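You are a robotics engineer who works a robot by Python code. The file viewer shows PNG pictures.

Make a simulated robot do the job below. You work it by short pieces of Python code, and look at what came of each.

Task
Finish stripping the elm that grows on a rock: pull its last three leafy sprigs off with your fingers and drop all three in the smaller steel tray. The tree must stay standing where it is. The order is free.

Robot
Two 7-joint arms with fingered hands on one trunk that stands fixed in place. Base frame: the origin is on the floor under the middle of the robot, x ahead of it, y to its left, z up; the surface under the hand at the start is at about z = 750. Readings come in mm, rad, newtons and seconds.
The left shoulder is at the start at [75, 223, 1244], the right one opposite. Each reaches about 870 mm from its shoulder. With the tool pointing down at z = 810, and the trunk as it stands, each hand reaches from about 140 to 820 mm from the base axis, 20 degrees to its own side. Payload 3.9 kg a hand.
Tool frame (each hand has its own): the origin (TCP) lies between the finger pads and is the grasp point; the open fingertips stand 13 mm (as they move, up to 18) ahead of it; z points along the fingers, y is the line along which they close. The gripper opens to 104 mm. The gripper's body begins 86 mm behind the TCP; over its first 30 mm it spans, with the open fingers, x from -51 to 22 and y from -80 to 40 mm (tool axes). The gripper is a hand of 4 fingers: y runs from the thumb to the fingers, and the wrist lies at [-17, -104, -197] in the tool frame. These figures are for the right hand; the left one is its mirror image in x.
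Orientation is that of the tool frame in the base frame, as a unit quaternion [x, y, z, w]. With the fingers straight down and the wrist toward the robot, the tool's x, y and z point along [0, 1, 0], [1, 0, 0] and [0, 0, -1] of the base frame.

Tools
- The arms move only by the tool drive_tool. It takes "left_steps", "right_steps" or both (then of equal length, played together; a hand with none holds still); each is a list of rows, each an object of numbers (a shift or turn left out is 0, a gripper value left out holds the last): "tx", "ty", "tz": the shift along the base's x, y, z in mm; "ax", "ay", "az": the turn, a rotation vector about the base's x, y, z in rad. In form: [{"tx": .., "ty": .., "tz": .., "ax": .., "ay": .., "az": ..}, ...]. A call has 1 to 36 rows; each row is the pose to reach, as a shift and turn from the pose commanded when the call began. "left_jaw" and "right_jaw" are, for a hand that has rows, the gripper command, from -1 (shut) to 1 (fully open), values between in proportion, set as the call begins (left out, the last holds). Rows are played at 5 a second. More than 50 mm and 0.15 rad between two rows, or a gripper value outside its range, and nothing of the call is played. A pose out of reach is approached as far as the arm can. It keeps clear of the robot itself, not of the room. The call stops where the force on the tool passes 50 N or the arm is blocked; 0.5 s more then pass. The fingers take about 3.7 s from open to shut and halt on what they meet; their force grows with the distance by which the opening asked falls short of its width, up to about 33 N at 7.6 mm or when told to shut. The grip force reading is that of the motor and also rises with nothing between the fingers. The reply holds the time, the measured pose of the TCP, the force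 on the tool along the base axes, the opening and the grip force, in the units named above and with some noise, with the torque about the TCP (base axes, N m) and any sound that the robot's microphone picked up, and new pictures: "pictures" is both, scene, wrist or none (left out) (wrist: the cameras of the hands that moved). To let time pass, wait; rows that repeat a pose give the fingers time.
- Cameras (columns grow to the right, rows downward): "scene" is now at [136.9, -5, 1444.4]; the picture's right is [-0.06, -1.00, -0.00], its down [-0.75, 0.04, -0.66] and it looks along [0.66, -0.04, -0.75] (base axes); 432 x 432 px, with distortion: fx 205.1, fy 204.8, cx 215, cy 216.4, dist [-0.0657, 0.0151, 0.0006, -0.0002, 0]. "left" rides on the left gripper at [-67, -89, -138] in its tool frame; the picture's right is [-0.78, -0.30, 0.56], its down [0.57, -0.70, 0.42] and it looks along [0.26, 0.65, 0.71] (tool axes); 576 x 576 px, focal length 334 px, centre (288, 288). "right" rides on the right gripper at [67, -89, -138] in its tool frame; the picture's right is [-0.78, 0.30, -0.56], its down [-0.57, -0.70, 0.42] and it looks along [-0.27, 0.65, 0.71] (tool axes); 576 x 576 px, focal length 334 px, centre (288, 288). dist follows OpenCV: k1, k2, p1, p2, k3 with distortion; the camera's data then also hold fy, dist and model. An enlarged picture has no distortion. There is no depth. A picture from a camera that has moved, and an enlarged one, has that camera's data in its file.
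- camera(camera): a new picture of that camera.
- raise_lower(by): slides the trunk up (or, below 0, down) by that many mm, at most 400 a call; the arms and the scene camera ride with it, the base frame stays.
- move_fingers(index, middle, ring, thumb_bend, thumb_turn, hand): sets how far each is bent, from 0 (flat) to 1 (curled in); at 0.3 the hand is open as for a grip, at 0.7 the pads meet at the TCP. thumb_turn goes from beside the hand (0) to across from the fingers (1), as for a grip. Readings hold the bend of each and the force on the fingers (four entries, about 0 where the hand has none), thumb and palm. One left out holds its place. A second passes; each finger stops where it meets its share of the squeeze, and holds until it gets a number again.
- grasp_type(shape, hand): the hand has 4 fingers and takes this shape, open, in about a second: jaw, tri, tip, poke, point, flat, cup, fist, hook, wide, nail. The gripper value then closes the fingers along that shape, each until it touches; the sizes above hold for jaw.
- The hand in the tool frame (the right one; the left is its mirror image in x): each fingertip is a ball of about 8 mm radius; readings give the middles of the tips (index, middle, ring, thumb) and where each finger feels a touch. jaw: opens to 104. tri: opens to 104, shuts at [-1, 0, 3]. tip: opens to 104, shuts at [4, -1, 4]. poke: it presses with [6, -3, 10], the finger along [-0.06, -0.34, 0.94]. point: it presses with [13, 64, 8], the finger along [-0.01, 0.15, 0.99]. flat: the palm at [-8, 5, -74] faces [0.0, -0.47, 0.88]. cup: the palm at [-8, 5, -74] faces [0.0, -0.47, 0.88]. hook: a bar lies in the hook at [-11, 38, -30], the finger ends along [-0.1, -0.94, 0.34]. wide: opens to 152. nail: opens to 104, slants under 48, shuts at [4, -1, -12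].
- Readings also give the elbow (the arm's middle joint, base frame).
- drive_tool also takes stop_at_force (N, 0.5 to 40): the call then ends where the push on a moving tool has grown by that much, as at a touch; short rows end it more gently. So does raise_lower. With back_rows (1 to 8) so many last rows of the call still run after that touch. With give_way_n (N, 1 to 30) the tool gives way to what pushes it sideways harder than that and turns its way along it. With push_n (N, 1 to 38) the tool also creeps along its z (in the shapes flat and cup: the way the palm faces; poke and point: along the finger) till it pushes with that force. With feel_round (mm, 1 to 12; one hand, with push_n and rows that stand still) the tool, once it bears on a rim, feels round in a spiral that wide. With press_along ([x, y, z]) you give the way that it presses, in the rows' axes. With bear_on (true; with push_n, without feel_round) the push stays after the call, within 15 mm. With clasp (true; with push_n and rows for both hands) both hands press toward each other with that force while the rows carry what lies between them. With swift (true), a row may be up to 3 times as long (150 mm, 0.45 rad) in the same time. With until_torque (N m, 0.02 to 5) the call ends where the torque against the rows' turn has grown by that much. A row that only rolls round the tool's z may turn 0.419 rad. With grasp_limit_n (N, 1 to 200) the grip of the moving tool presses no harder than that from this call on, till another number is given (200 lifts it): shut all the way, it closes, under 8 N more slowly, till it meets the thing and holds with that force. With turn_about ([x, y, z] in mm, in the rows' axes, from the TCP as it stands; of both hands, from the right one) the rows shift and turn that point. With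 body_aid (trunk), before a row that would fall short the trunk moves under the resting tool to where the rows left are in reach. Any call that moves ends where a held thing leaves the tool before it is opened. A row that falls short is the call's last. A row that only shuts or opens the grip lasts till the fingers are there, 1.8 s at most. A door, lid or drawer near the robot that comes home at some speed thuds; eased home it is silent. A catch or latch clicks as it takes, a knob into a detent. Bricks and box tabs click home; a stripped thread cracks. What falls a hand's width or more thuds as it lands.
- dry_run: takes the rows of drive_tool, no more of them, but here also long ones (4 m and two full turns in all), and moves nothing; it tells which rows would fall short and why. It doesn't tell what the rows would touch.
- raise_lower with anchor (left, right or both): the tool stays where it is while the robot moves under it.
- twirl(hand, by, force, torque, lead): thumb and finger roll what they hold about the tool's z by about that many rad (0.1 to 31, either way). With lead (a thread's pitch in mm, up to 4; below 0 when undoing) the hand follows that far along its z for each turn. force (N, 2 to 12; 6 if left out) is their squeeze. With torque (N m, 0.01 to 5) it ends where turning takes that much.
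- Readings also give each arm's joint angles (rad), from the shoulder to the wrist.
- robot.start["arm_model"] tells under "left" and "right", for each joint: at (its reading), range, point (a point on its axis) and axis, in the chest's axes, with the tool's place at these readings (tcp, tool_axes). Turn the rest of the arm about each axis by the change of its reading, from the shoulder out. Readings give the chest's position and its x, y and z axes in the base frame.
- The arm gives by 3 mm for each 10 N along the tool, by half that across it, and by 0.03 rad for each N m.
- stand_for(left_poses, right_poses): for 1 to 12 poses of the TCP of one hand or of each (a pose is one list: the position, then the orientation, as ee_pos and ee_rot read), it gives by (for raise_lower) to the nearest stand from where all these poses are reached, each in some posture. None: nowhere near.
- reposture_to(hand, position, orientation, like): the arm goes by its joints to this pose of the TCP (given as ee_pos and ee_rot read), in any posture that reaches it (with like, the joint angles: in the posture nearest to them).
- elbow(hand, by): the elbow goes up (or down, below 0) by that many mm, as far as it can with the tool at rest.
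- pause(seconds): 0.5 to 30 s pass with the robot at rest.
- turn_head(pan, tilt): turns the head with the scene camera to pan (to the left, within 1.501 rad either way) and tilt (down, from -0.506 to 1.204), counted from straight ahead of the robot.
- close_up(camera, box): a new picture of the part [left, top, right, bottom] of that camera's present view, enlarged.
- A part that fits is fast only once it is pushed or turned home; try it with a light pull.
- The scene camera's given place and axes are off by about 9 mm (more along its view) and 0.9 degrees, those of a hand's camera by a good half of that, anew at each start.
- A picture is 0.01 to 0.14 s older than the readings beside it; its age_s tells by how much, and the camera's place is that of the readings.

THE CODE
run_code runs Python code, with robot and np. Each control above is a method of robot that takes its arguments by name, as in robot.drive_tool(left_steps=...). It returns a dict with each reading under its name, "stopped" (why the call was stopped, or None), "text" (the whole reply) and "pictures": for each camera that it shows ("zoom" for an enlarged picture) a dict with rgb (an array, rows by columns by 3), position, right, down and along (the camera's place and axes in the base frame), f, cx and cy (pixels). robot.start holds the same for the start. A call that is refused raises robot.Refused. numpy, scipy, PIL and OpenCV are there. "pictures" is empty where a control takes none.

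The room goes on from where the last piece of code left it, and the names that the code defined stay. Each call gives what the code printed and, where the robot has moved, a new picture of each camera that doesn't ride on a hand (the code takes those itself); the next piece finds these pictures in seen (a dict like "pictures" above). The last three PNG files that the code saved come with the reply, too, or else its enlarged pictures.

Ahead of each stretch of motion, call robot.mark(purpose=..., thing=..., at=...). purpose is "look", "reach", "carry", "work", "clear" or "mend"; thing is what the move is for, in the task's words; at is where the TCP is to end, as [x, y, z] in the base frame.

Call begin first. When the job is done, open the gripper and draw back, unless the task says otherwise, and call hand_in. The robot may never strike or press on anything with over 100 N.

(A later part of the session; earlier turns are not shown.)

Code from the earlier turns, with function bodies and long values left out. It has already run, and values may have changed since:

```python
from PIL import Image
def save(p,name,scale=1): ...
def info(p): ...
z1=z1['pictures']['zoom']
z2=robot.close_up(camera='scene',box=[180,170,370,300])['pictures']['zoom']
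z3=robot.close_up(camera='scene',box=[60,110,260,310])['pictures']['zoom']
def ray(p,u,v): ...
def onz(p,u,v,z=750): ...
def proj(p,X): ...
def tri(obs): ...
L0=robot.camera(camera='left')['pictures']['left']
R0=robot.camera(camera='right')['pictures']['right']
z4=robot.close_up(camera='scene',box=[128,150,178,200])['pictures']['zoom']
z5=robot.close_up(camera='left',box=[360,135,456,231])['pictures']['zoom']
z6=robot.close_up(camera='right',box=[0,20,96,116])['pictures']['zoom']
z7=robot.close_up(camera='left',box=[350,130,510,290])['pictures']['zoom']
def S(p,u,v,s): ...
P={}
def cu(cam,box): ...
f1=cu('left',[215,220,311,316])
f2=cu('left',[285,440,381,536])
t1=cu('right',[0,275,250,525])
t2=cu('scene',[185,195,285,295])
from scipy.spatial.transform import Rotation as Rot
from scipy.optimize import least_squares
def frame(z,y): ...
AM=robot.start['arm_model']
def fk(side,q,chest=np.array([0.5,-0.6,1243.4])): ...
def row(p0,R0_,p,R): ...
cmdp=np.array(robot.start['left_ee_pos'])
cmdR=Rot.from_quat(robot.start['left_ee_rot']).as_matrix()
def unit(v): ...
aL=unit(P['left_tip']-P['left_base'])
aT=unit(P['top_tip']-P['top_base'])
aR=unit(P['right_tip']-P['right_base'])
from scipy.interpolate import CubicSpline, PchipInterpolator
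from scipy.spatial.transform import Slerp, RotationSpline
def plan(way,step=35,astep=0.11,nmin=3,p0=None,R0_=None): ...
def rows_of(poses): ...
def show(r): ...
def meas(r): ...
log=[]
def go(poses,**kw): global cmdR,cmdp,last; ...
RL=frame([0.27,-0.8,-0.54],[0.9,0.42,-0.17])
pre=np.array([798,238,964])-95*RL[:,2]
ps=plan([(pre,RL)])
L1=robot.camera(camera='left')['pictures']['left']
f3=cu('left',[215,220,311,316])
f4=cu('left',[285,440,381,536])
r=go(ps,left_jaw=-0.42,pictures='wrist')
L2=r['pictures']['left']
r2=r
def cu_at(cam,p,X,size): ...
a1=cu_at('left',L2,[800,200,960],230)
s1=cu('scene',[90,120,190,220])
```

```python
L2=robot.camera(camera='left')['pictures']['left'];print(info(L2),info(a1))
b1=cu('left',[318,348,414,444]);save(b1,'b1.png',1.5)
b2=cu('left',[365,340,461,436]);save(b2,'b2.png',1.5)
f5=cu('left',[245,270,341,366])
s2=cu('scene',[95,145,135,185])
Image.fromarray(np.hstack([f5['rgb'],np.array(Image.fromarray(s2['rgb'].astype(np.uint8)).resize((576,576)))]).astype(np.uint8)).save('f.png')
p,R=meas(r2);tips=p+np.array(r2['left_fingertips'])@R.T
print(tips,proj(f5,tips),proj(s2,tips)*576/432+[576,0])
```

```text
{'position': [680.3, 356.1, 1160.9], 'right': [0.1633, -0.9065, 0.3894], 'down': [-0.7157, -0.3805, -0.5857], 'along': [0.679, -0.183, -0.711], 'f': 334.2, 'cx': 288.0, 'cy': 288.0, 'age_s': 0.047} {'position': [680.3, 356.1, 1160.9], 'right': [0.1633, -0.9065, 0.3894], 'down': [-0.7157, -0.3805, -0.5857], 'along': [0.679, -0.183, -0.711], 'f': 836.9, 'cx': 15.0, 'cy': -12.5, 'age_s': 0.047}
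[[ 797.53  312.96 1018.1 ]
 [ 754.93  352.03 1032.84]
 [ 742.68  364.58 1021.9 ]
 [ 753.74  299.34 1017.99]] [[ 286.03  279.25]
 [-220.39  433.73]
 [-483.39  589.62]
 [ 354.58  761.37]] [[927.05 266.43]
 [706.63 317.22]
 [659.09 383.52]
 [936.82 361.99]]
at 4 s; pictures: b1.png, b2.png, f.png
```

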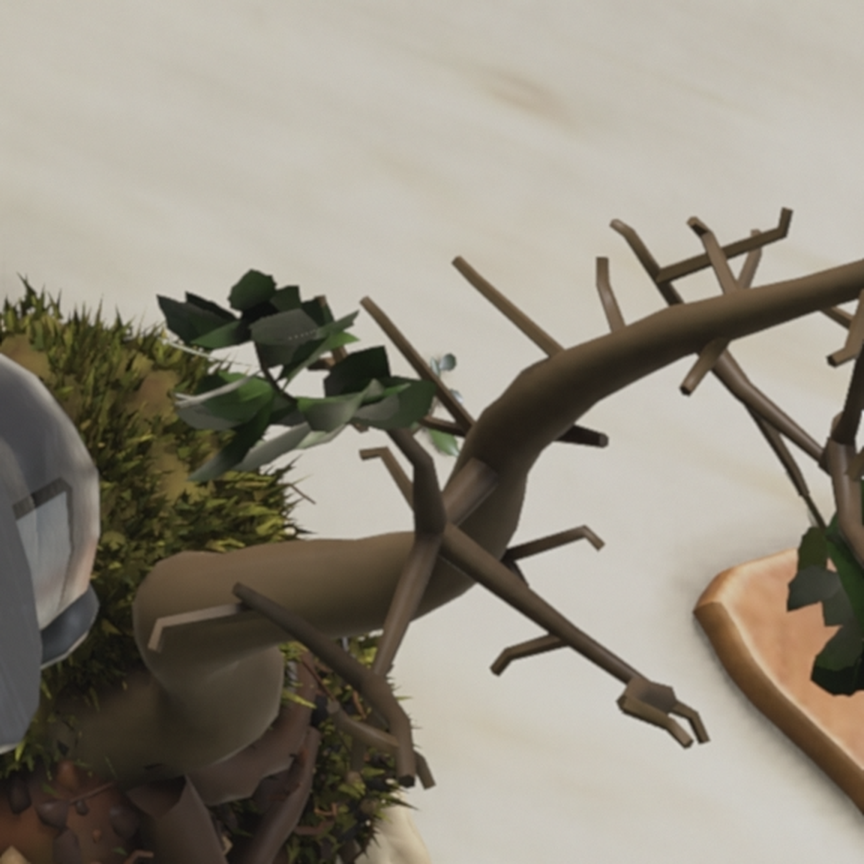

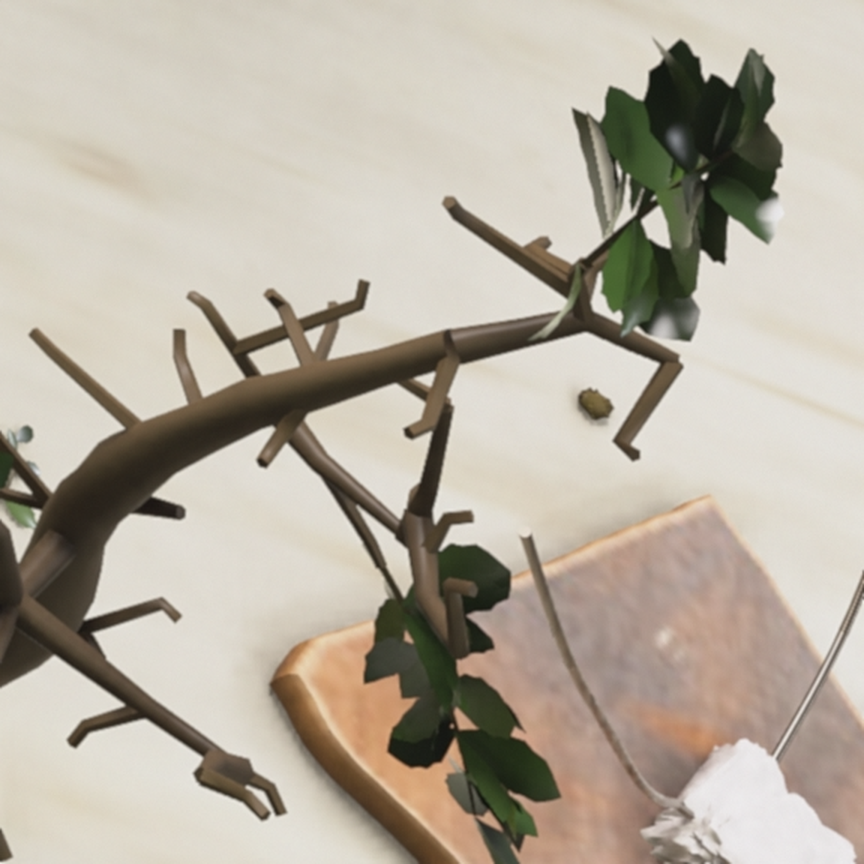

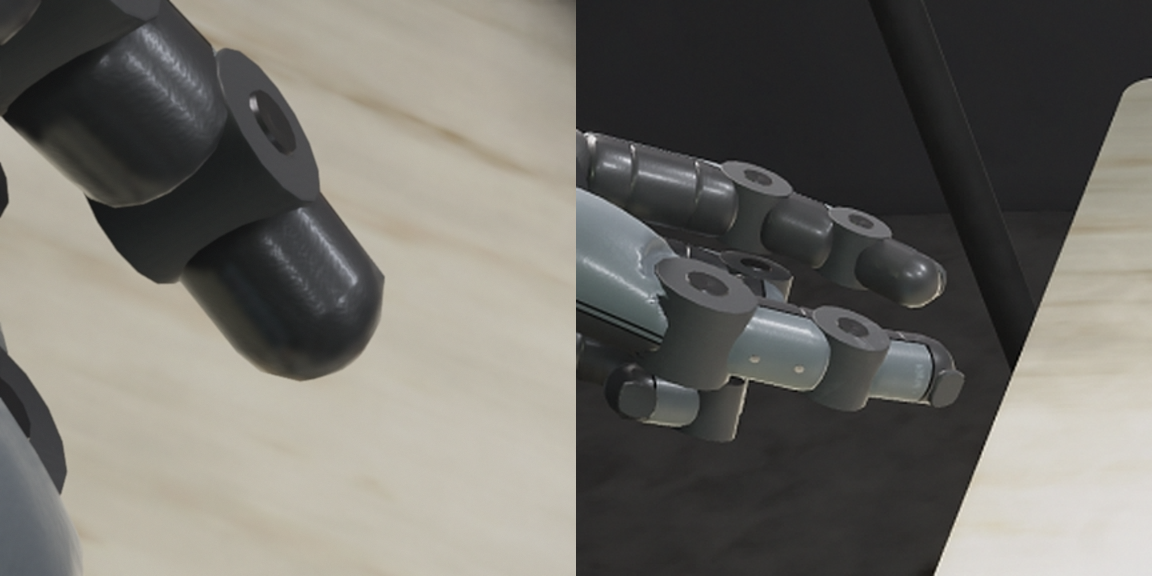

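```python
for p_ in [z1,z2,z3,z4,t2,s1,s2]: p_['cam']='scene'
for p_ in [L0,z5,z7,f1,f2,f3,f4,f5,L1,L2,a1,b1,b2]: p_['cam']='left'
for p_ in [R0,z6,t1]: p_['cam']='right'
def info(p): return {k:(np.round(v,4).tolist() if k not in('model','cam') else v) for k,v in p.items() if k!='rgb'}
def cu(cam,box):
    p=robot.close_up(camera=cam,box=[int(b) for b in box])['pictures']['zoom'];p['cam']=cam;return p
def Z4(u,v): return S(z4,u,v,2)
def Z5(u,v): return S(z5,u,v,1.5)
def B1(u,v): return S(b1,u,v,1.5)
def B2(u,v): return S(b2,u,v,1.5)
F={
'top_elbow':[Z4(426,276),Z5(387,194),B2(677,360)],
'top_elbowend':[Z4(414,308),Z5(399,237),B2(636,456)],
'top_fork':[Z4(398,278),Z5(345,222),B2(583,320)],
'top_twig':[Z4(338,262),Z5(262,257),B2(448,202)],
'lowtwig':[Z4(265,568),Z5(336,665),B1(154,650)],
'lowelbow':[Z4(281,535),Z5(335,616),B1(238,590)],
'twigA':[Z4(359,418),Z5(300,441),B1(457,260)],
'twigB':[Z4(370,461),Z5(318,488),B1(365,300)],
'junction':[Z4(382,507),Z5(402,515),B1(435,535)],
'frontend':[Z5(533,451),B1(704,741)],
'twigC':[Z4(493,508),Z5(499,438),B1(602,546)],
'wire':[(z1,355,203),S(z7,579,119,1.5),(R0,105,152),B2(526,536)],
'slab':[(z1,399,268),S(z7,671,210,1.5),B2(272,682),(R0,119,197)],
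'crumb':[S(z7,783,472,1.5),S(a1,323,790,1.5),S(s1,813,802,2)],
'crumb2':[S(z7,720,5,1.5),B2(595,403)],
'right_tip':[Z4(627,533),Z5(703,346),S(z6,76,657,1.5),S(a1,529,544,1.5)],
'stick':[S(t1,460,551,1.5),S(t2,606,447,2)],
'slabc':[S(t1,733,108,1.5),S(t2,527,76,2)],
'rimdot':[S(t1,682,470,1.5),S(t2,716,282,2)],
}
p,R=meas(r2);tips=p+np.array(r2['left_fingertips'])@R.T
known=[(tips[0],(f5,301,298),0.6),(tips[0],S(s2,915-576,279,576/432),0.8),(tips[3],S(s2,926-576,370,576/432),1.2)]
p,R=meas(robot.start);tips0=p+np.array(robot.start['left_fingertips'])@R.T
known+=[(tips0[1],(f1,222,425),0.7),(tips0[0],(f1,388,298),0.8)]
print(proj(f1,tips0),proj(f2,tips0[3]))
cams=['scene','left','right']
def corr(p,c=None):
    c=CAL[p['cam']] if c is None else c
    Rc=np.stack([p['right'],p['down'],p['along']],1).astype(float)
    q=dict(p);q['position']=np.array(p['position'])+Rc@c[:3];R2=Rc@Rot.from_rotvec(c[3:]).as_matrix()
    q['right'],q['down'],q['along']=R2.T;return q
def BA():
    global CAL,PT
    keys=list(F);x0=np.r_[np.zeros(18),np.concatenate([tri(F[k])[0] for k in keys])]
    def res(x,verbose=False):
        C={c:np.r_[x[6*i:6*i+3],x[6*i+3:6*i+6]/1000] for i,c in enumerate(cams)};out=[]
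        for i,(st,sr) in enumerate([(6,10),(3.3,5.5),(3.3,5.5)]): out+=list(x[6*i:6*i+3]/st)+list(x[6*i+3:6*i+6]/sr)
        def e(X,o):
            q=corr(o[0],C[o[0]['cam']]);d=(X-q['position'])@q['along'];return (proj(q,X)-np.array(o[1:]))*d/q['f'],d/q['f']
        for j,k in enumerate(keys):
            X=x[18+3*j:21+3*j];es=[e(X,o) for o in F[k]]
            for a,s in es: out+=list(a/np.hypot(0.35,s*0.8))
            if verbose: print(k,X,[round(float(np.linalg.norm(a)),1) for a,s in es])
        for X,o,s in known:
            a,_=e(X,o);out+=list(a/s)
            if verbose: print('known',a)
        return np.array(out)
    sol=least_squares(res,x0,loss='soft_l1');x=sol.x;res(x,True)
    CAL={c:np.r_[x[6*i:6*i+3],x[6*i+3:6*i+6]/1000] for i,c in enumerate(cams)}
    PT={k:x[18+3*j:21+3*j] for j,k in enumerate(keys)}
    cov=np.linalg.inv(sol.jac.T@sol.jac);print(x[:18].reshape(3,6));print('sd',np.sqrt(np.diag(cov))[6:12],np.sqrt(np.diag(cov))[18:21])
BA()
def tric(obs): return tri([(corr(o[0]),o[1],o[2]) for o in obs])
```

```text
[[ 351.02  288.9 ]
 [ 190.19  409.68]
 [   5.41  522.75]
 [ 656.51 1554.35]] [236.51 234.35]
top_elbow [813.67 194.94 994.23] [0.2, 0.4, 0.3]
top_elbowend [806.08 197.55 991.23] [0.2, 0.3, 0.2]
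top_fork [815.57 202.05 992.7 ] [0.1, 0.2, 0.1]
top_twig [819.9  215.59 994.5 ] [0.0, 0.0, 0.0]
lowtwig [789.28 242.41 932.46] [0.2, 0.2, 0.1]
lowelbow [794.   237.89 938.23] [0.0, 0.1, 0.1]
twigA [826.55 222.84 947.26] [0.3, 0.1, 0.1]
twigB [828.21 223.73 933.13] [0.1, 0.1, 0.1]
junction [806.64 217.2  935.62] [0.1, 0.2, 0.2]
frontend [792.4  196.04 943.8 ] [0.1, 0.1]
twigC [815.89 194.1  927.25] [0.2, 0.2, 0.0]
wire [888.96  85.12 851.1 ] [0.9, 0.1, 0.2, 0.1]
slab [909.97  53.76 753.43] [0.8, 3.3, 0.5, 1.0]
crumb [786.82  98.35 751.37] [0.4, 0.2, 1.0]
crumb2 [989.3  -23.43 750.27] [0.1, 0.1]
right_tip [800.88 160.35 930.29] [0.3, 0.5, 0.0, 0.4]
stick [ 577.91 -194.02  759.2 ] [0.0, 0.0]
slabc [ 816.32 -195.21  766.68] [0.2, 0.3]
rimdot [ 629.67 -246.89  813.89] [0.1, 0.2]
known [1.73 0.04]
known [ 0.39 -0.46]
known [0.23 0.88]
known [-0.38 -0.2 ]
known [-0.68  0.32]
[[ -6.73  -1.2    1.     4.45  10.86  -1.72]
 [ -0.91  -2.1    3.18  -3.12 -11.54   1.  ]
 [  4.13   0.3  -10.32   1.66   1.75  -0.45]]
sd [0.92 0.59 2.11 1.85 2.6  4.33] [1.29 0.84 1.2 ]
at 4 s; pictures: none, as the robot has not moved
```

```python
from PIL import ImageDraw
def crop(p,X,mm=60,n=500,lines=(),dots=(),gamma=0.6):
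    q=corr(p);u,v=proj(q,X);d=(np.array(X)-q['position'])@q['along'];w=mm*q['f']/d;s=n/w
    import cv2
    M=np.array([[s,0,n/2-u*s],[0,s,n/2-v*s]])
    im=cv2.warpAffine(np.asarray(p['rgb']).astype(np.uint8),M,(n,n),flags=cv2.INTER_CUBIC)
    im=(255*(im/255.)**gamma).astype(np.uint8)
    c=dict(p);c['f']=p['f']*s;c['cx']=p['cx']*s+M[0,2];c['cy']=p['cy']*s+M[1,2]
    I=Image.fromarray(im);D=ImageDraw.Draw(I);qc=corr(c)
    for l in lines:
        uv=proj(qc,np.array(l));D.line([tuple(a) for a in uv],fill=(255,0,0),width=1)
        for a in uv: D.ellipse([a[0]-2,a[1]-2,a[0]+2,a[1]+2],outline=(255,255,0))
    for Xd,rad in dots:
        a=proj(qc,Xd);rr=rad*qc['f']/((np.array(Xd)-qc['position'])@qc['along']);D.ellipse([a[0]-rr,a[1]-rr,a[0]+rr,a[1]+rr],outline=(0,255,255))
    c['rgb']=np.array(I);return c
def strip(cs,name): Image.fromarray(np.hstack([c['rgb'] for c in cs])).save(name)
s3=cu('scene',[132,166,154,188])
cl=[crop(p,[803,242,962]) for p in (s3,z5,b1)];strip(cl,'cl.png')
s4=cu('scene',[136,151,158,173])
ct=[crop(p,[812,212,1012]) for p in (s4,z5,b2)];strip(ct,'ct.png')
s5=cu('scene',[148,165,170,187])
cr=[crop(p,[817,177,940],70) for p in (s5,z5,b2)];strip(cr,'cr.png')
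```

```text
at 4 s; pictures: cl.png, ct.png, cr.png
```

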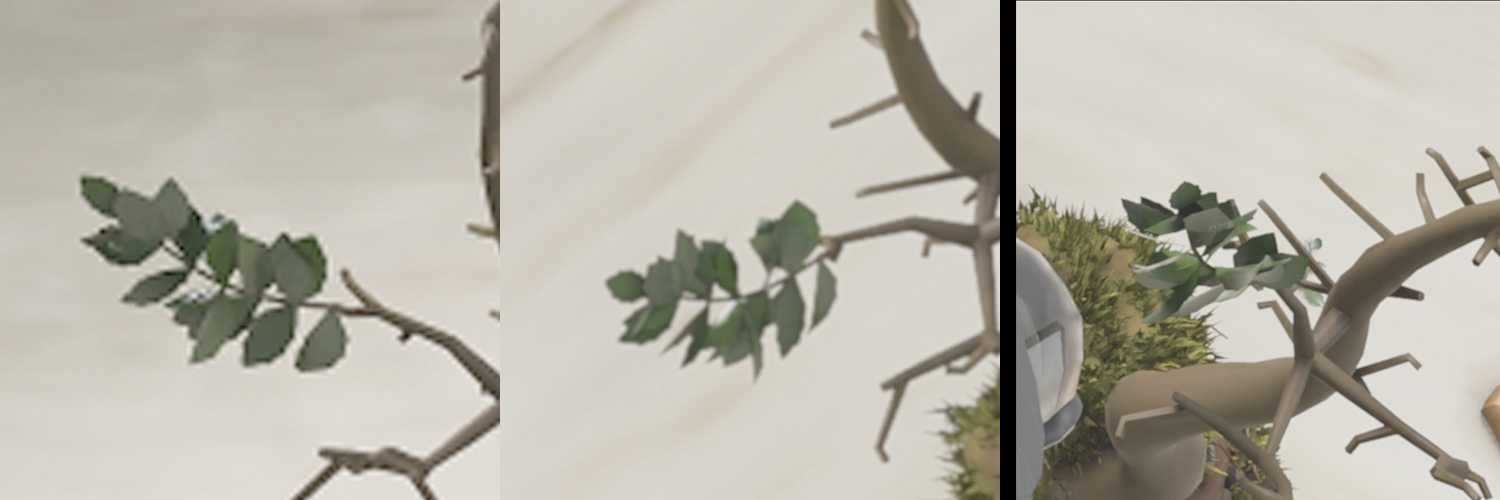

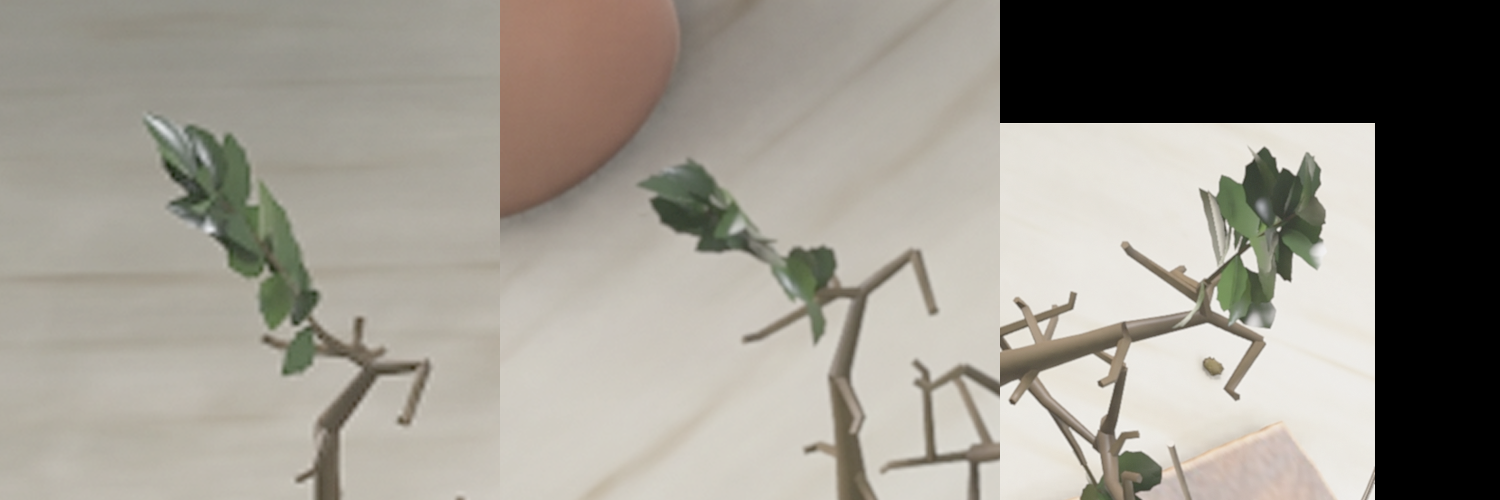

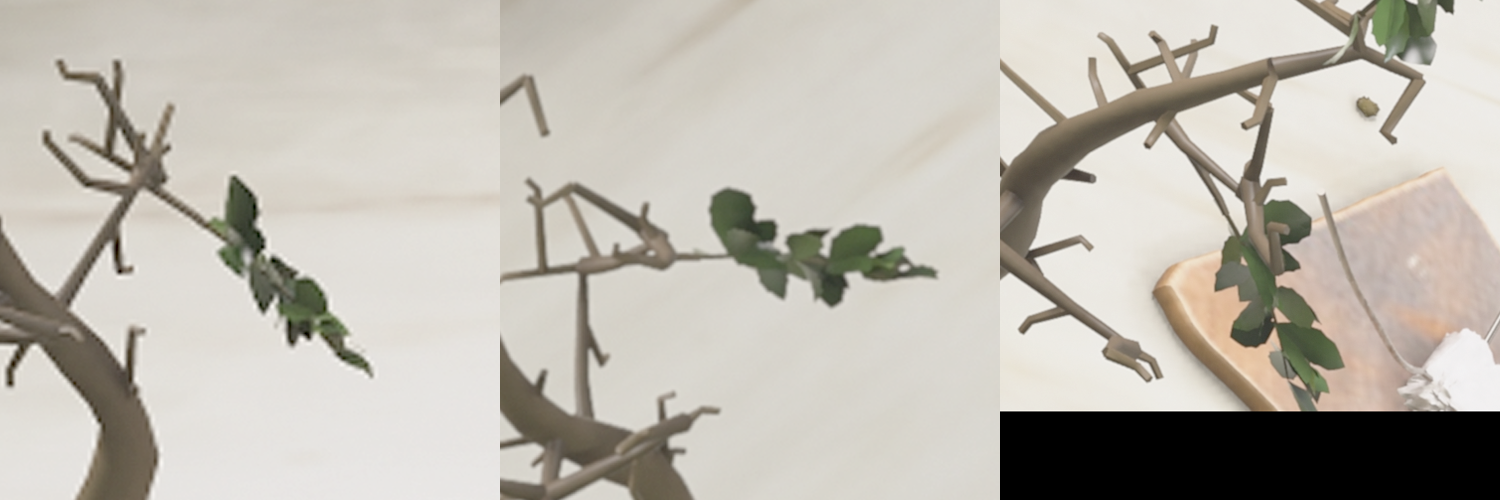

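```python
def dpoly(uv,poly):
    poly=np.array(poly,float);a=poly[:-1];b=poly[1:];uv=uv[:,None,:]
    t=np.clip(((uv-a)*(b-a)).sum(-1)/((b-a)**2).sum(-1),0,1)
    return np.linalg.norm(uv-(a+t[...,None]*(b-a)),axis=-1).min(1)
def curve(c0,pl0,others,X0):
    out=[]
    for u,v in pl0:
        o,d=ray(corr(c0),u,v);t0=(np.array(X0)-o)@d;X=o+np.arange(t0-40,t0+40,0.05)[:,None]*d
        es=np.array([dpoly(proj(corr(c),X),pl) for c,pl in others]);i=(es**2).sum(0).argmin();out.append(X[i]);print(X[i],es[:,i])
    return np.array(out)
print('left')
stL=curve(cl[0],[(370,313),(330,307),(295,302),(262,295),(225,285),(195,265),(165,242),(120,212)],[(cl[1],[(335,243),(318,256),(290,275),(268,286),(240,297),(210,299),(180,295),(145,288)]),(cl[2],[(290,295),(262,282),(235,275),(215,268),(203,258),(193,240),(187,220),(186,200)])],[803,242,962])
print('top')
stT=curve(ct[0],[(345,348),(312,320),(290,290),(270,260),(245,228),(215,195),(180,155)],[(ct[1],[(340,292),(310,285),(285,268),(262,252),(235,225),(210,200),(170,185)]),(ct[2],[(205,305),(205,284),(230,258),(250,241),(275,226),(295,210),(305,185)])],[812,212,1012])
print('right')
stR=curve(cr[2],[(188,160),(225,220),(240,245),(260,280),(275,315),(283,355),(295,385)],[(cr[1],[(140,258),(175,257),(225,256),(260,256),(295,260),(330,265),(370,268),(400,270)]),(cr[0],[(140,178),(160,192),(215,226),(245,252),(275,280),(305,312),(335,343)])],[817,177,940])
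cs=[]
for st,ps_,X,mm in [(stL,(s3,z5,b1),[803,242,962],60),(stT,(s4,z5,b2),[812,212,1012],60),(stR,(s5,z6,b2),[817,177,940],70)]:
    cs.append(np.hstack([crop(p,X,mm,lines=[st])['rgb'] for p in ps_]))
Image.fromarray(np.vstack(cs)).save('st.png')
```

```text
left
[808.2  231.93 948.4 ] [4.21 5.11]
[805.57 235.56 951.41] [1.08 0.27]
[804.15 239.02 953.36] [0.35 0.1 ]
[802.89 242.2  955.45] [0.62 0.04]
[802.2  245.93 957.59] [0.2  1.19]
[802.8  248.91 960.2 ] [1.19 0.71]
[802.84 251.55 963.62] [0.63 0.17]
[800.73 254.83 969.64] [2.07 0.86]
top
[815.11 204.84 995.91] [0.34 0.04]
[ 814.75  207.77 1000.23] [3.39 1.63]
[ 814.39  209.3  1004.75] [2.62 1.03]
[ 814.07  210.59 1009.2 ] [0.66 0.27]
[ 812.82  212.1  1014.49] [3.03 1.48]
[ 811.05  213.97 1020.21] [7.73 3.75]
[ 810.63  216.59 1025.97] [8.91 3.16]
right
[827.1  186.64 940.11] [3.32 2.16]
[820.69 180.11 939.01] [0.9  0.35]
[817.76 177.85 938.99] [0.31 0.07]
[813.6  175.   939.08] [1.6  0.87]
[810.07 171.81 937.69] [2.99 1.49]
[807.46 166.86 932.69] [1.29 0.55]
[803.77 165.27 932.68] [4.68 5.37]
at 4 s; pictures: st.png
```

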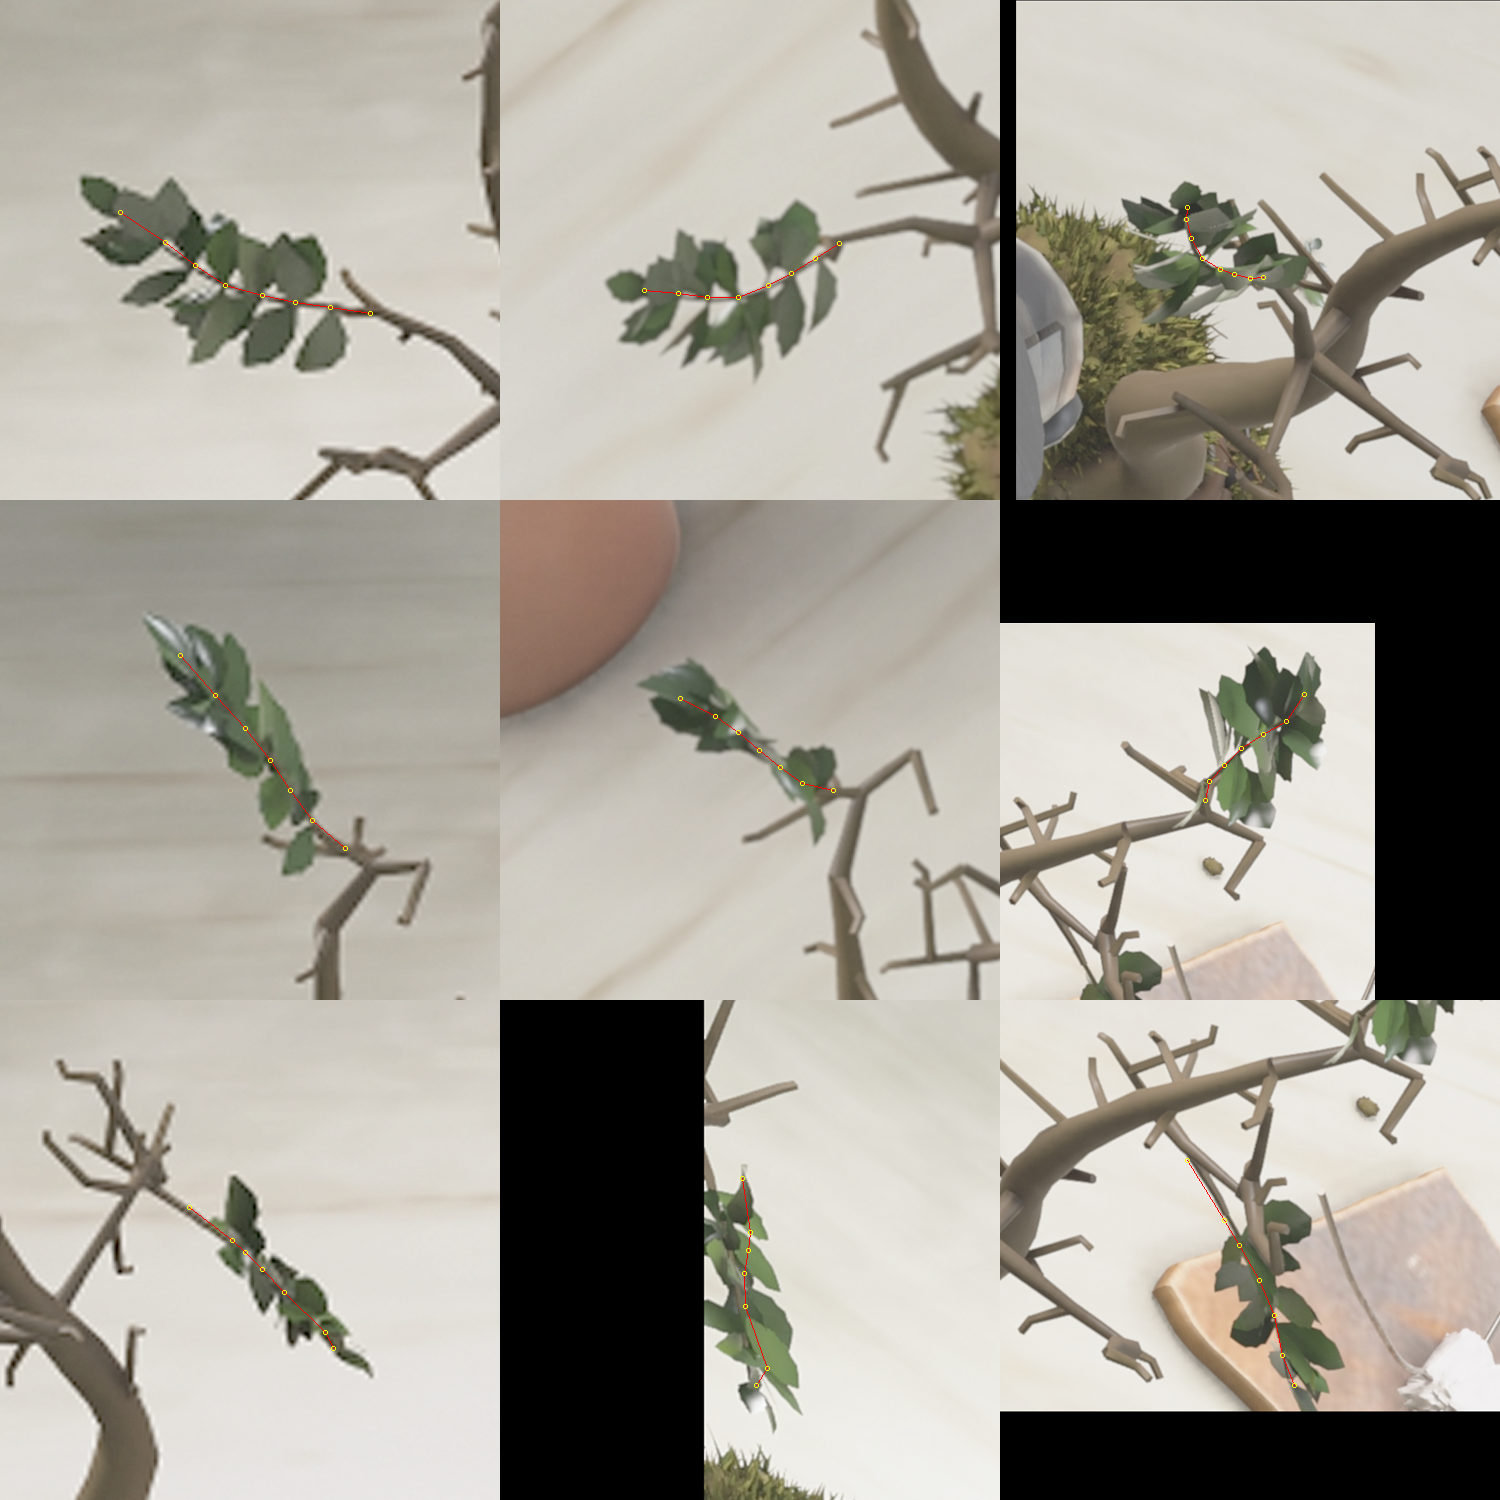

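```python
PIN=np.array([-4,-1,4.])
GL=np.array([803.2,245.5,959.0])
off=meas(last)[0]-cmdp;print(off,Rot.from_matrix(meas(last)[1]@cmdR.T).as_rotvec()*1000)
tgt=GL-RL@PIN
robot.mark(purpose='reach',thing='left leafy sprig of the elm',at=tgt.tolist())
r=go(plan([(tgt-off*0.7,RL)],step=20),pictures='wrist');r3=r
def look(X,st,name='v.png',mm=80):
    global Lw,Lz,Sz
    Lw=robot.camera(camera='left')['pictures']['left'];Lw['cam']='left'
    d=(np.array(X)-Lw['position'])@Lw['along']
    Lz=cu_at('left',Lw,X,max(96,min(576,int(mm*334/d*1.1))))
    sc=robot.camera(camera='scene')['pictures']['scene'];d=(np.array(X)-sc['position'])@sc['along']
    Sz=cu_at('scene',sc,X,int(mm*205/d*1.15)+8)
    p,R=meas(last);tips=p+np.array(last['left_fingertips'])@R.T
    dots=[(tips[0],8),(tips[3],8),(p+R@PIN,1)]
    strip([crop(q,X,mm,n=700,lines=st,dots=dots,gamma=0.7) for q in (Lz,Sz)],name)
    print('pinch at',p+R@PIN)
look(GL,[stL])
```

```text
[ 1.39 -2.23  1.22] [ 2.43 -1.57 -0.37]
clock: 6.2
left_ee_pos: [801.0, 251.0, 957.3]
left_ee_rot: [0.438, 0.76, -0.315, 0.362]
left_wrist_force: [0.0, 0.2, 1.1]
left_wrist_torque: [0.0, 0.0, -0.01]
left_finger_gap: 28.1
left_gripper_force: 0.1
left_shape: tip
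left_bend: [0.58, 0.93, 0.95, 0.6, 1.0]
left_finger forces: [0.1, 0.0, 0.0, 0.1, 0.1, 0.0]
left_fingertips: [[-9.3, 21.5, 4.4], [10.9, -2.8, -46.2], [29.8, -6.7, -53.6], [0.5, -23.3, 3.5]]
left_joint angles: [0.749, 0.511, -0.209, 0.974, 1.086, -0.754, 0.761]
left_elbow: [299.5, 329.9, 1088.4]
left joints allow a turn about the tool's z of: [0.349, -0.873]
chest position: [0.5, -0.6, 1243.4]
pinch at [802.62 245.65 958.61]
at 6 s; pictures: scene, v.png
```

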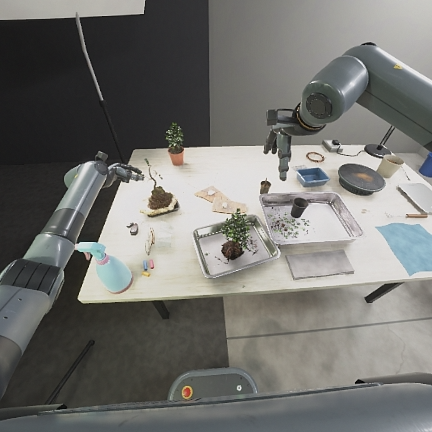

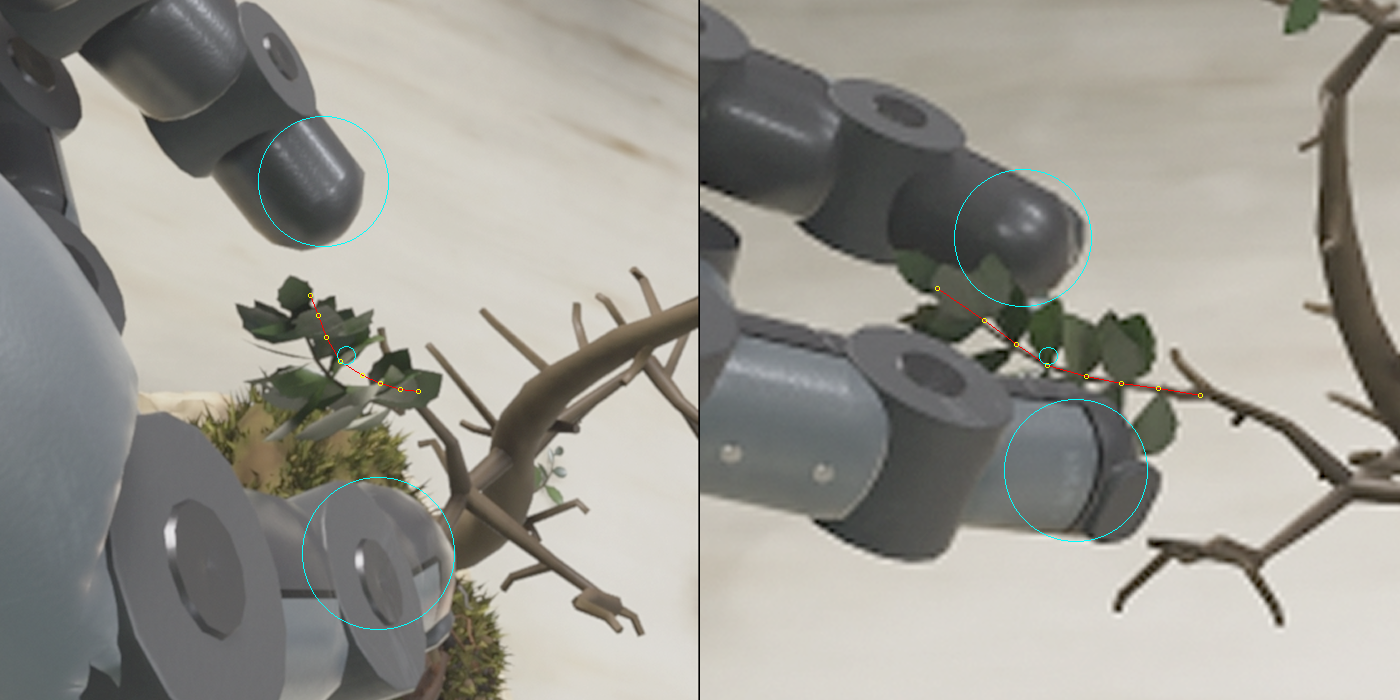

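```python
Lw3,Lz3=Lw,Lz
c3=cu_at('left',Lw,[815,180,945],130);c3t=cu_at('left',Lw,[813,210,1010],130)
r=go([(cmdp,cmdR)],left_jaw=-1,grasp_limit_n=15)
look(GL,[stL])
```

```text
clock: 7.9
left_ee_pos: [800.5, 250.6, 957.4]
left_ee_rot: [0.438, 0.76, -0.315, 0.362]
left_wrist_force: [1.7, -0.7, -0.1]
left_mean force: [0.39, -0.02, 0.09]
left_wrist_torque: [-0.04, 0.0, -0.01]
left_finger_gap: 3.4
left_gripper_force: 15.2
left_shape: tip
left_bend: [0.71, 0.96, 0.98, 0.67, 1.0]
left_finger forces: [12.3, 0.1, 0.0, 0.0, 11.3, 0.0]
left_fingertips: [[-6.3, 4.6, 3.9], [10.5, -2.4, -51.2], [30.8, -6.0, -57.8], [2.3, -11.2, 1.9]]
left_touch: [[-3.6, 2.1, 2.5], -, -, [-0.4, -4.8, 2.9]]
left_joint angles: [0.749, 0.511, -0.209, 0.974, 1.084, -0.754, 0.764]
left_elbow: [299.5, 329.9, 1088.4]
left joints allow a turn about the tool's z of: [0.349, -0.873]
chest position: [0.7, -0.9, 1243.5]
pinch at [802.12 245.25 958.71]
at 8 s; pictures: scene, v.png
```

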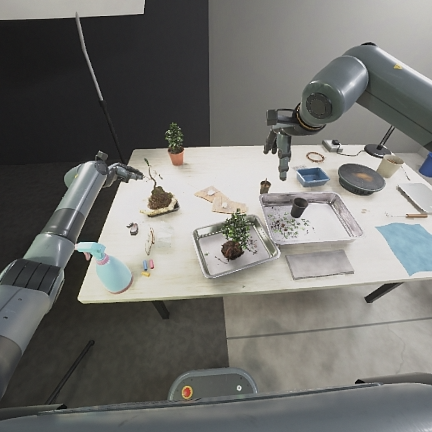

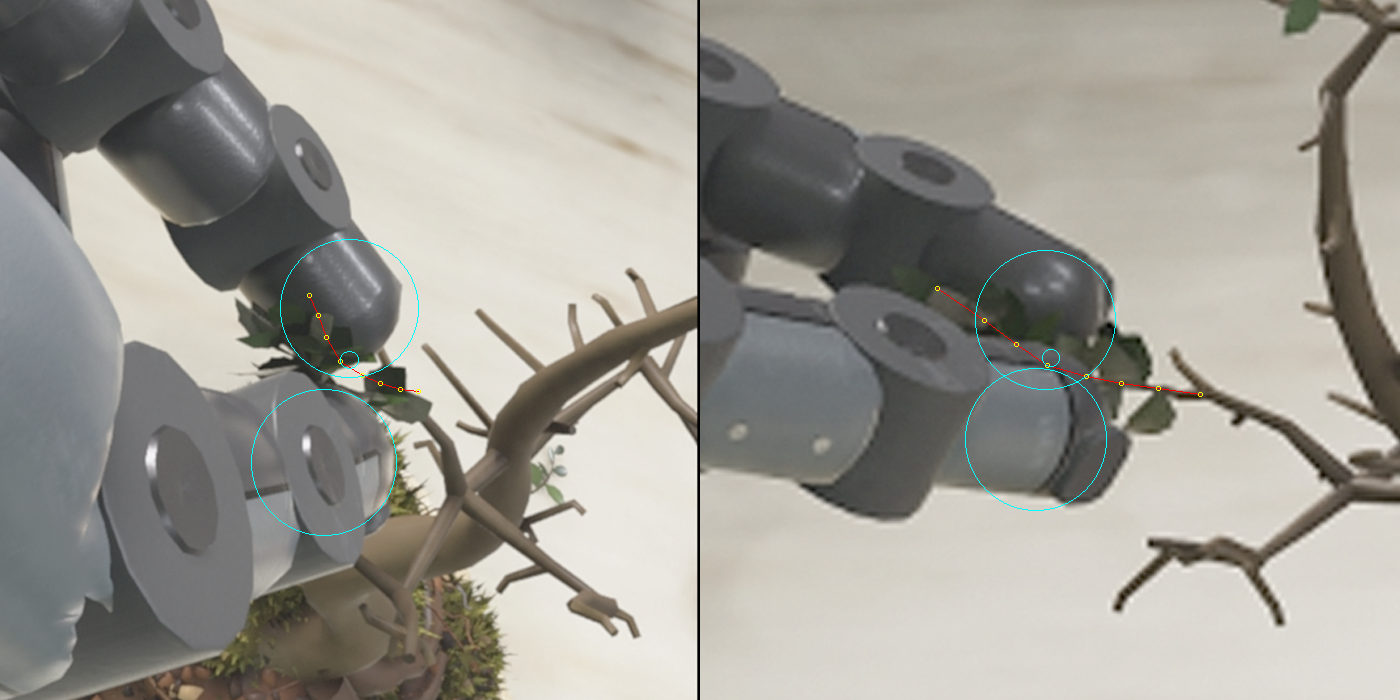

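```python
dL=unit([-0.21,0.66,0.72])
tgt=cmdp+12*dL
robot.mark(purpose='work',thing='left leafy sprig of the elm',at=tgt.tolist())
r=go([(cmdp+dL*s,cmdR) for s in (2,4,6,8,10,12)],stop_at_force=10)
look(GL,[stL])
```

```text
clock: 9.6
left_ee_pos: [798.9, 260.2, 966.0]
left_ee_rot: [0.438, 0.76, -0.315, 0.362]
left_wrist_force: [-0.4, -0.7, 0.5]
left_wrist_torque: [0.04, -0.01, 0.01]
left_finger_gap: 1.8
left_gripper_force: 15.1
left_shape: tip
left_bend: [0.71, 1.0, 1.0, 0.67, 1.0]
left_finger forces: [14.2, 0.0, 0.1, 0.1, 14.4, 0.0]
left_fingertips: [[-6.3, 4.6, 3.9], [11.0, -2.1, -56.5], [29.6, -3.8, -63.4], [2.3, -9.9, 2.3]]
left_touch: [[-3.5, 1.9, 3.0], -, -, [0.9, -5.1, 3.2]]
left_joint angles: [0.742, 0.531, -0.199, 0.998, 1.089, -0.777, 0.77]
left_elbow: [296.0, 335.0, 1086.5]
left joints allow a turn about the tool's z of: [0.524, -0.873]
chest position: [0.6, -0.7, 1243.4]
pinch at [800.52 254.85 967.31]
at 10 s; pictures: scene, v.png
```

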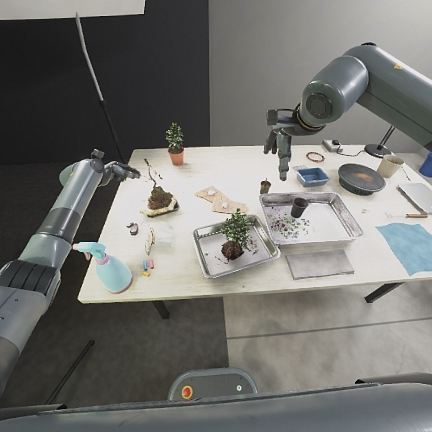

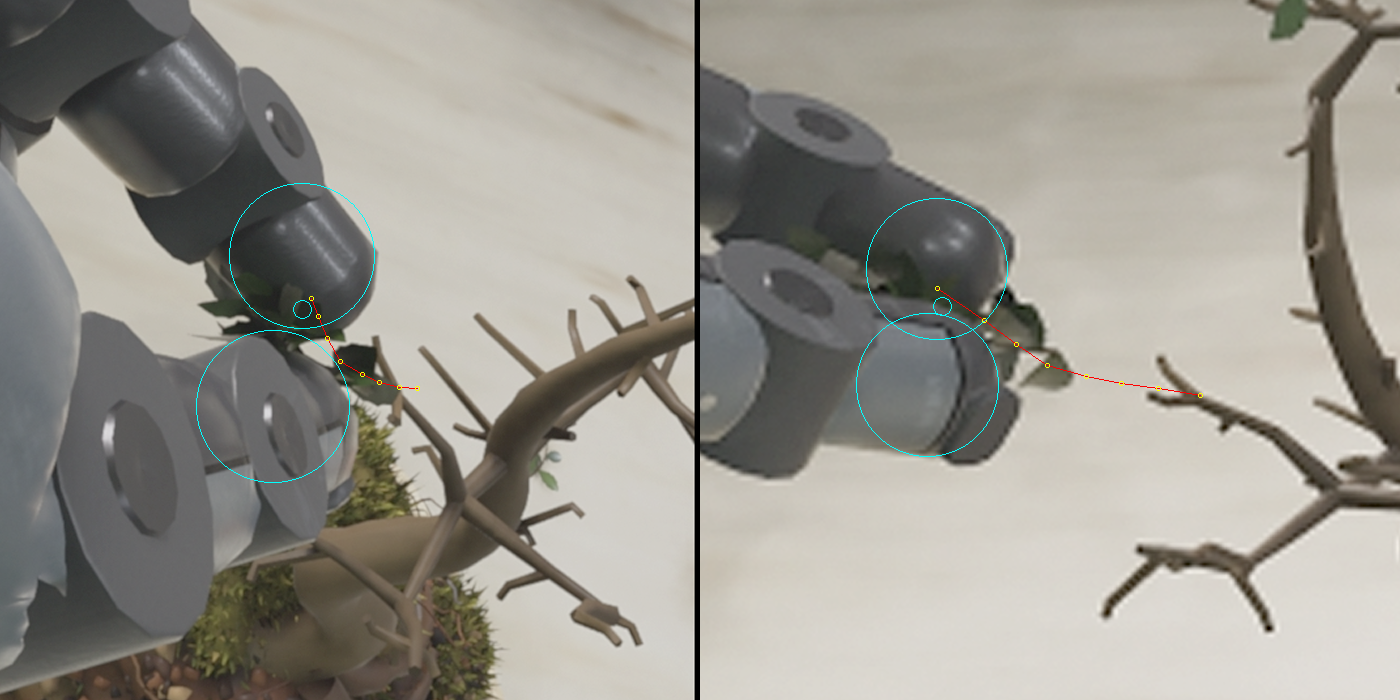

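```python
for uv in [(120,380),(215,685),(580,258),(730,535),(220,430),(310,460)]: print('floor',uv,onz(*S(corr(t2),*uv,2),754))
rim=np.array([onz(*S(corr(t2),*uv,2),800) for uv in [(55,300),(185,712),(817,525),(605,168)]]);print(rim)
print('rim corner',*tric([S(t1,690,255,1.5),S(t2,605,172,2)]),*tric([S(t1,570,800,1.5),S(t2,808,533,2)]))
print('bush left',*tric([S(t1,133,272,1.5),S(t2,317,245,2)]),*tric([S(t1,160,383,1.5),S(t2,330,330,2)]),*tric([S(t1,183,223,1.5),S(t2,360,197,2)]),*tric([S(t1,112,468,1.5),S(t2,362,385,2)]))
print('root left',*tric([S(t1,125,367,1.5),S(t2,315,430,2)]))
RD=frame([0.25,-0.38,-0.89],[0.95,0.15,0.2])
D1=np.array([578,8,785.])
way=[(cmdp+np.array([-45,20,25]),RL),(np.array([640,120,950]),Slerp([0,1],Rot.from_matrix([RL,RD]))(0.7).as_matrix()),(D1+[0,15,65],RD),(D1,RD)]
ps=plan(way)
for p,R in ps: print(p,'cam',p+R@[-67,-89,-138],'wrist',p+R@[17,-104,-197],'knuckle',p+R@[45,35,-15])
print(robot.dry_run(left_steps=rows_of(ps))['text'])
```

```text
floor (120, 380) [632.23  31.71 754.  ]
floor (215, 685) [472.62  -6.96 754.  ]
floor (580, 258) [ 695.65 -204.53  754.  ]
floor (730, 535) [ 531.56 -242.43  754.  ]
floor (220, 430) [600.83 -15.11 754.  ]
floor (310, 460) [581.86 -56.18 754.  ]
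[[ 646.71   59.63  800.  ]
 [ 439.81    5.81  800.  ]
 [ 508.07 -264.25  800.  ]
 [ 715.74 -214.13  800.  ]]
rim corner [ 718.48 -212.14  795.23] [3.3, 3.3] [ 519.21 -273.01  773.75] [2.9, 2.9]
bush left [574.86 -55.89 916.74] [2.9, 2.9] [565.32 -68.49 869.91] [9.5, 9.5] [581.71 -66.51 941.32] [3.6, 3.6] [540.04 -76.34 868.03] [6.5, 6.5]
root left [576.58 -56.76 786.86] [0.2, 0.2]
[791.78 264.63 969.91] cam [ 699.15  308.58 1114.62] wrist [ 639.68  386.04 1079.63] knuckle [802.85 310.77 934.93]
[775.97 273.8  981.04] cam [ 683.34  317.74 1125.75] wrist [ 623.87  395.2  1090.76] knuckle [787.04 319.94 946.05]
[746.3  279.53 990.34] cam [ 653.12  321.02 1135.43] wrist [ 594.56  399.78 1101.82] knuckle [758.   326.34 956.49]
[719.99 261.5  987.05] cam [ 624.29  292.91 1133.02] wrist [ 569.51  376.59 1105.47] knuckle [734.28 310.76 958.01]
[700.42 234.29 981.67] cam [ 602.41  257.62 1127.62] wrist [ 550.68  344.74 1105.33] knuckle [716.76 285.12 956.7 ]
[684.26 205.07 975.31] cam [ 584.03  221.37 1120.71] wrist [ 534.97  311.1  1103.3 ] knuckle [702.37 256.98 954.05]
[669.49 175.32 968.05] cam [ 566.95  184.95 1112.43] wrist [ 520.44  276.83 1099.93] knuckle [689.26 228.   950.45]
[654.82 145.85 959.59] cam [ 549.73  148.64 1102.42] wrist [ 505.83  242.36 1095.23] knuckle [676.27 199.02 945.9 ]
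[638.61 117.93 949.04] cam [ 530.5   113.32 1089.56] wrist [ 489.44  208.58 1088.48] knuckle [661.86 171.3  939.79]
[621.02  93.01 934.1 ] cam [ 511.06   84.21 1072.98] wrist [ 471.63  180.13 1075.55] knuckle [645.27 146.33 927.45]
[604.41  70.14 915.24] cam [ 492.73   57.59 1052.44] wrist [ 454.74  153.95 1058.39] knuckle [629.56 123.29 910.98]
[589.96  49.11 892.83] cam [ 476.51   32.9  1028.18] wrist [ 439.95  129.53 1037.55] knuckle [615.97 101.98 890.97]
[579.86  30.72 866.2 ] cam [464.45  10.64 999.35] wrist [ 429.4   107.39 1012.46] knuckle [606.78  83.16 866.95]
[578.    17.82 834.95] cam [461.39  -4.5  966.71] wrist [427.22  92.24 982.06] knuckle [605.44  69.95 837.25]
[578.    11.14 807.44] cam [461.39 -11.18 939.19] wrist [427.22  85.56 954.55] knuckle [605.44  63.26 809.74]
[578.     8.59 790.64] cam [461.39 -13.73 922.39] wrist [427.22  83.01 937.74] knuckle [605.44  60.72 792.93]
[578.   8. 785.] cam [461.39 -14.32 916.75] wrist [427.22  82.42 932.11] knuckle [605.44  60.12 787.3 ]
every row is in reach
left fingertips at the last pose, as now bent (base frame): [[585.0, 0.0, 786.0], [562.0, 38.0, 831.0], [557.0, 58.0, 829.0], [569.0, 7.0, 780.0]]
at 10 s; pictures: scene
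```

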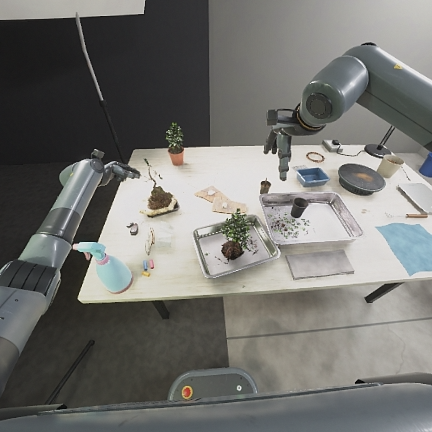

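```python
D1=np.array([592,-8,805.])
RM=Slerp([0,1],Rot.from_matrix([RL,RD]))(0.7).as_matrix()
way=[(cmdp+np.array([-45,18,22]),RL),(np.array([645,115,945]),RM),(D1+[0,15,50],RD),(D1,RD)]
ps=plan(way,step=40)
robot.mark(purpose='carry',thing='left leafy sprig to the smaller steel tray',at=D1.tolist())
r=go(ps,pictures='wrist');save(r['pictures']['left'],'l.png',1.5)
save(cu('scene',[170,190,270,290]),'s.png',2)
```

```text
clock: 13.0
left_ee_pos: [593.5, -10.8, 804.2]
left_ee_rot: [0.646, 0.726, -0.06, 0.227]
left_wrist_force: [0.6, -0.6, -0.2]
left_wrist_torque: [0.02, -0.01, -0.04]
left_finger_gap: 2.2
left_gripper_force: 14.9
left_shape: tip
left_bend: [0.71, 1.0, 1.0, 0.67, 1.0]
left_finger forces: [16.0, 0.0, 0.0, 0.0, 15.2, 0.1]
left_fingertips: [[-6.3, 4.6, 3.9], [11.0, -2.1, -56.5], [29.6, -3.8, -63.4], [-0.1, -11.8, 1.9]]
left_touch: [[-3.7, 1.3, 2.6], -, -, [-0.4, -5.6, 2.4]]
left_joint angles: [0.218, 0.211, -0.754, 1.489, -0.337, -0.73, 1.351]
left_elbow: [161.7, 260.3, 969.3]
left joints allow a turn about the tool's z of: [6.283, -0.698]
chest position: [0.5, -0.9, 1243.5]
at 13 s; pictures: scene, l.png, s.png
```

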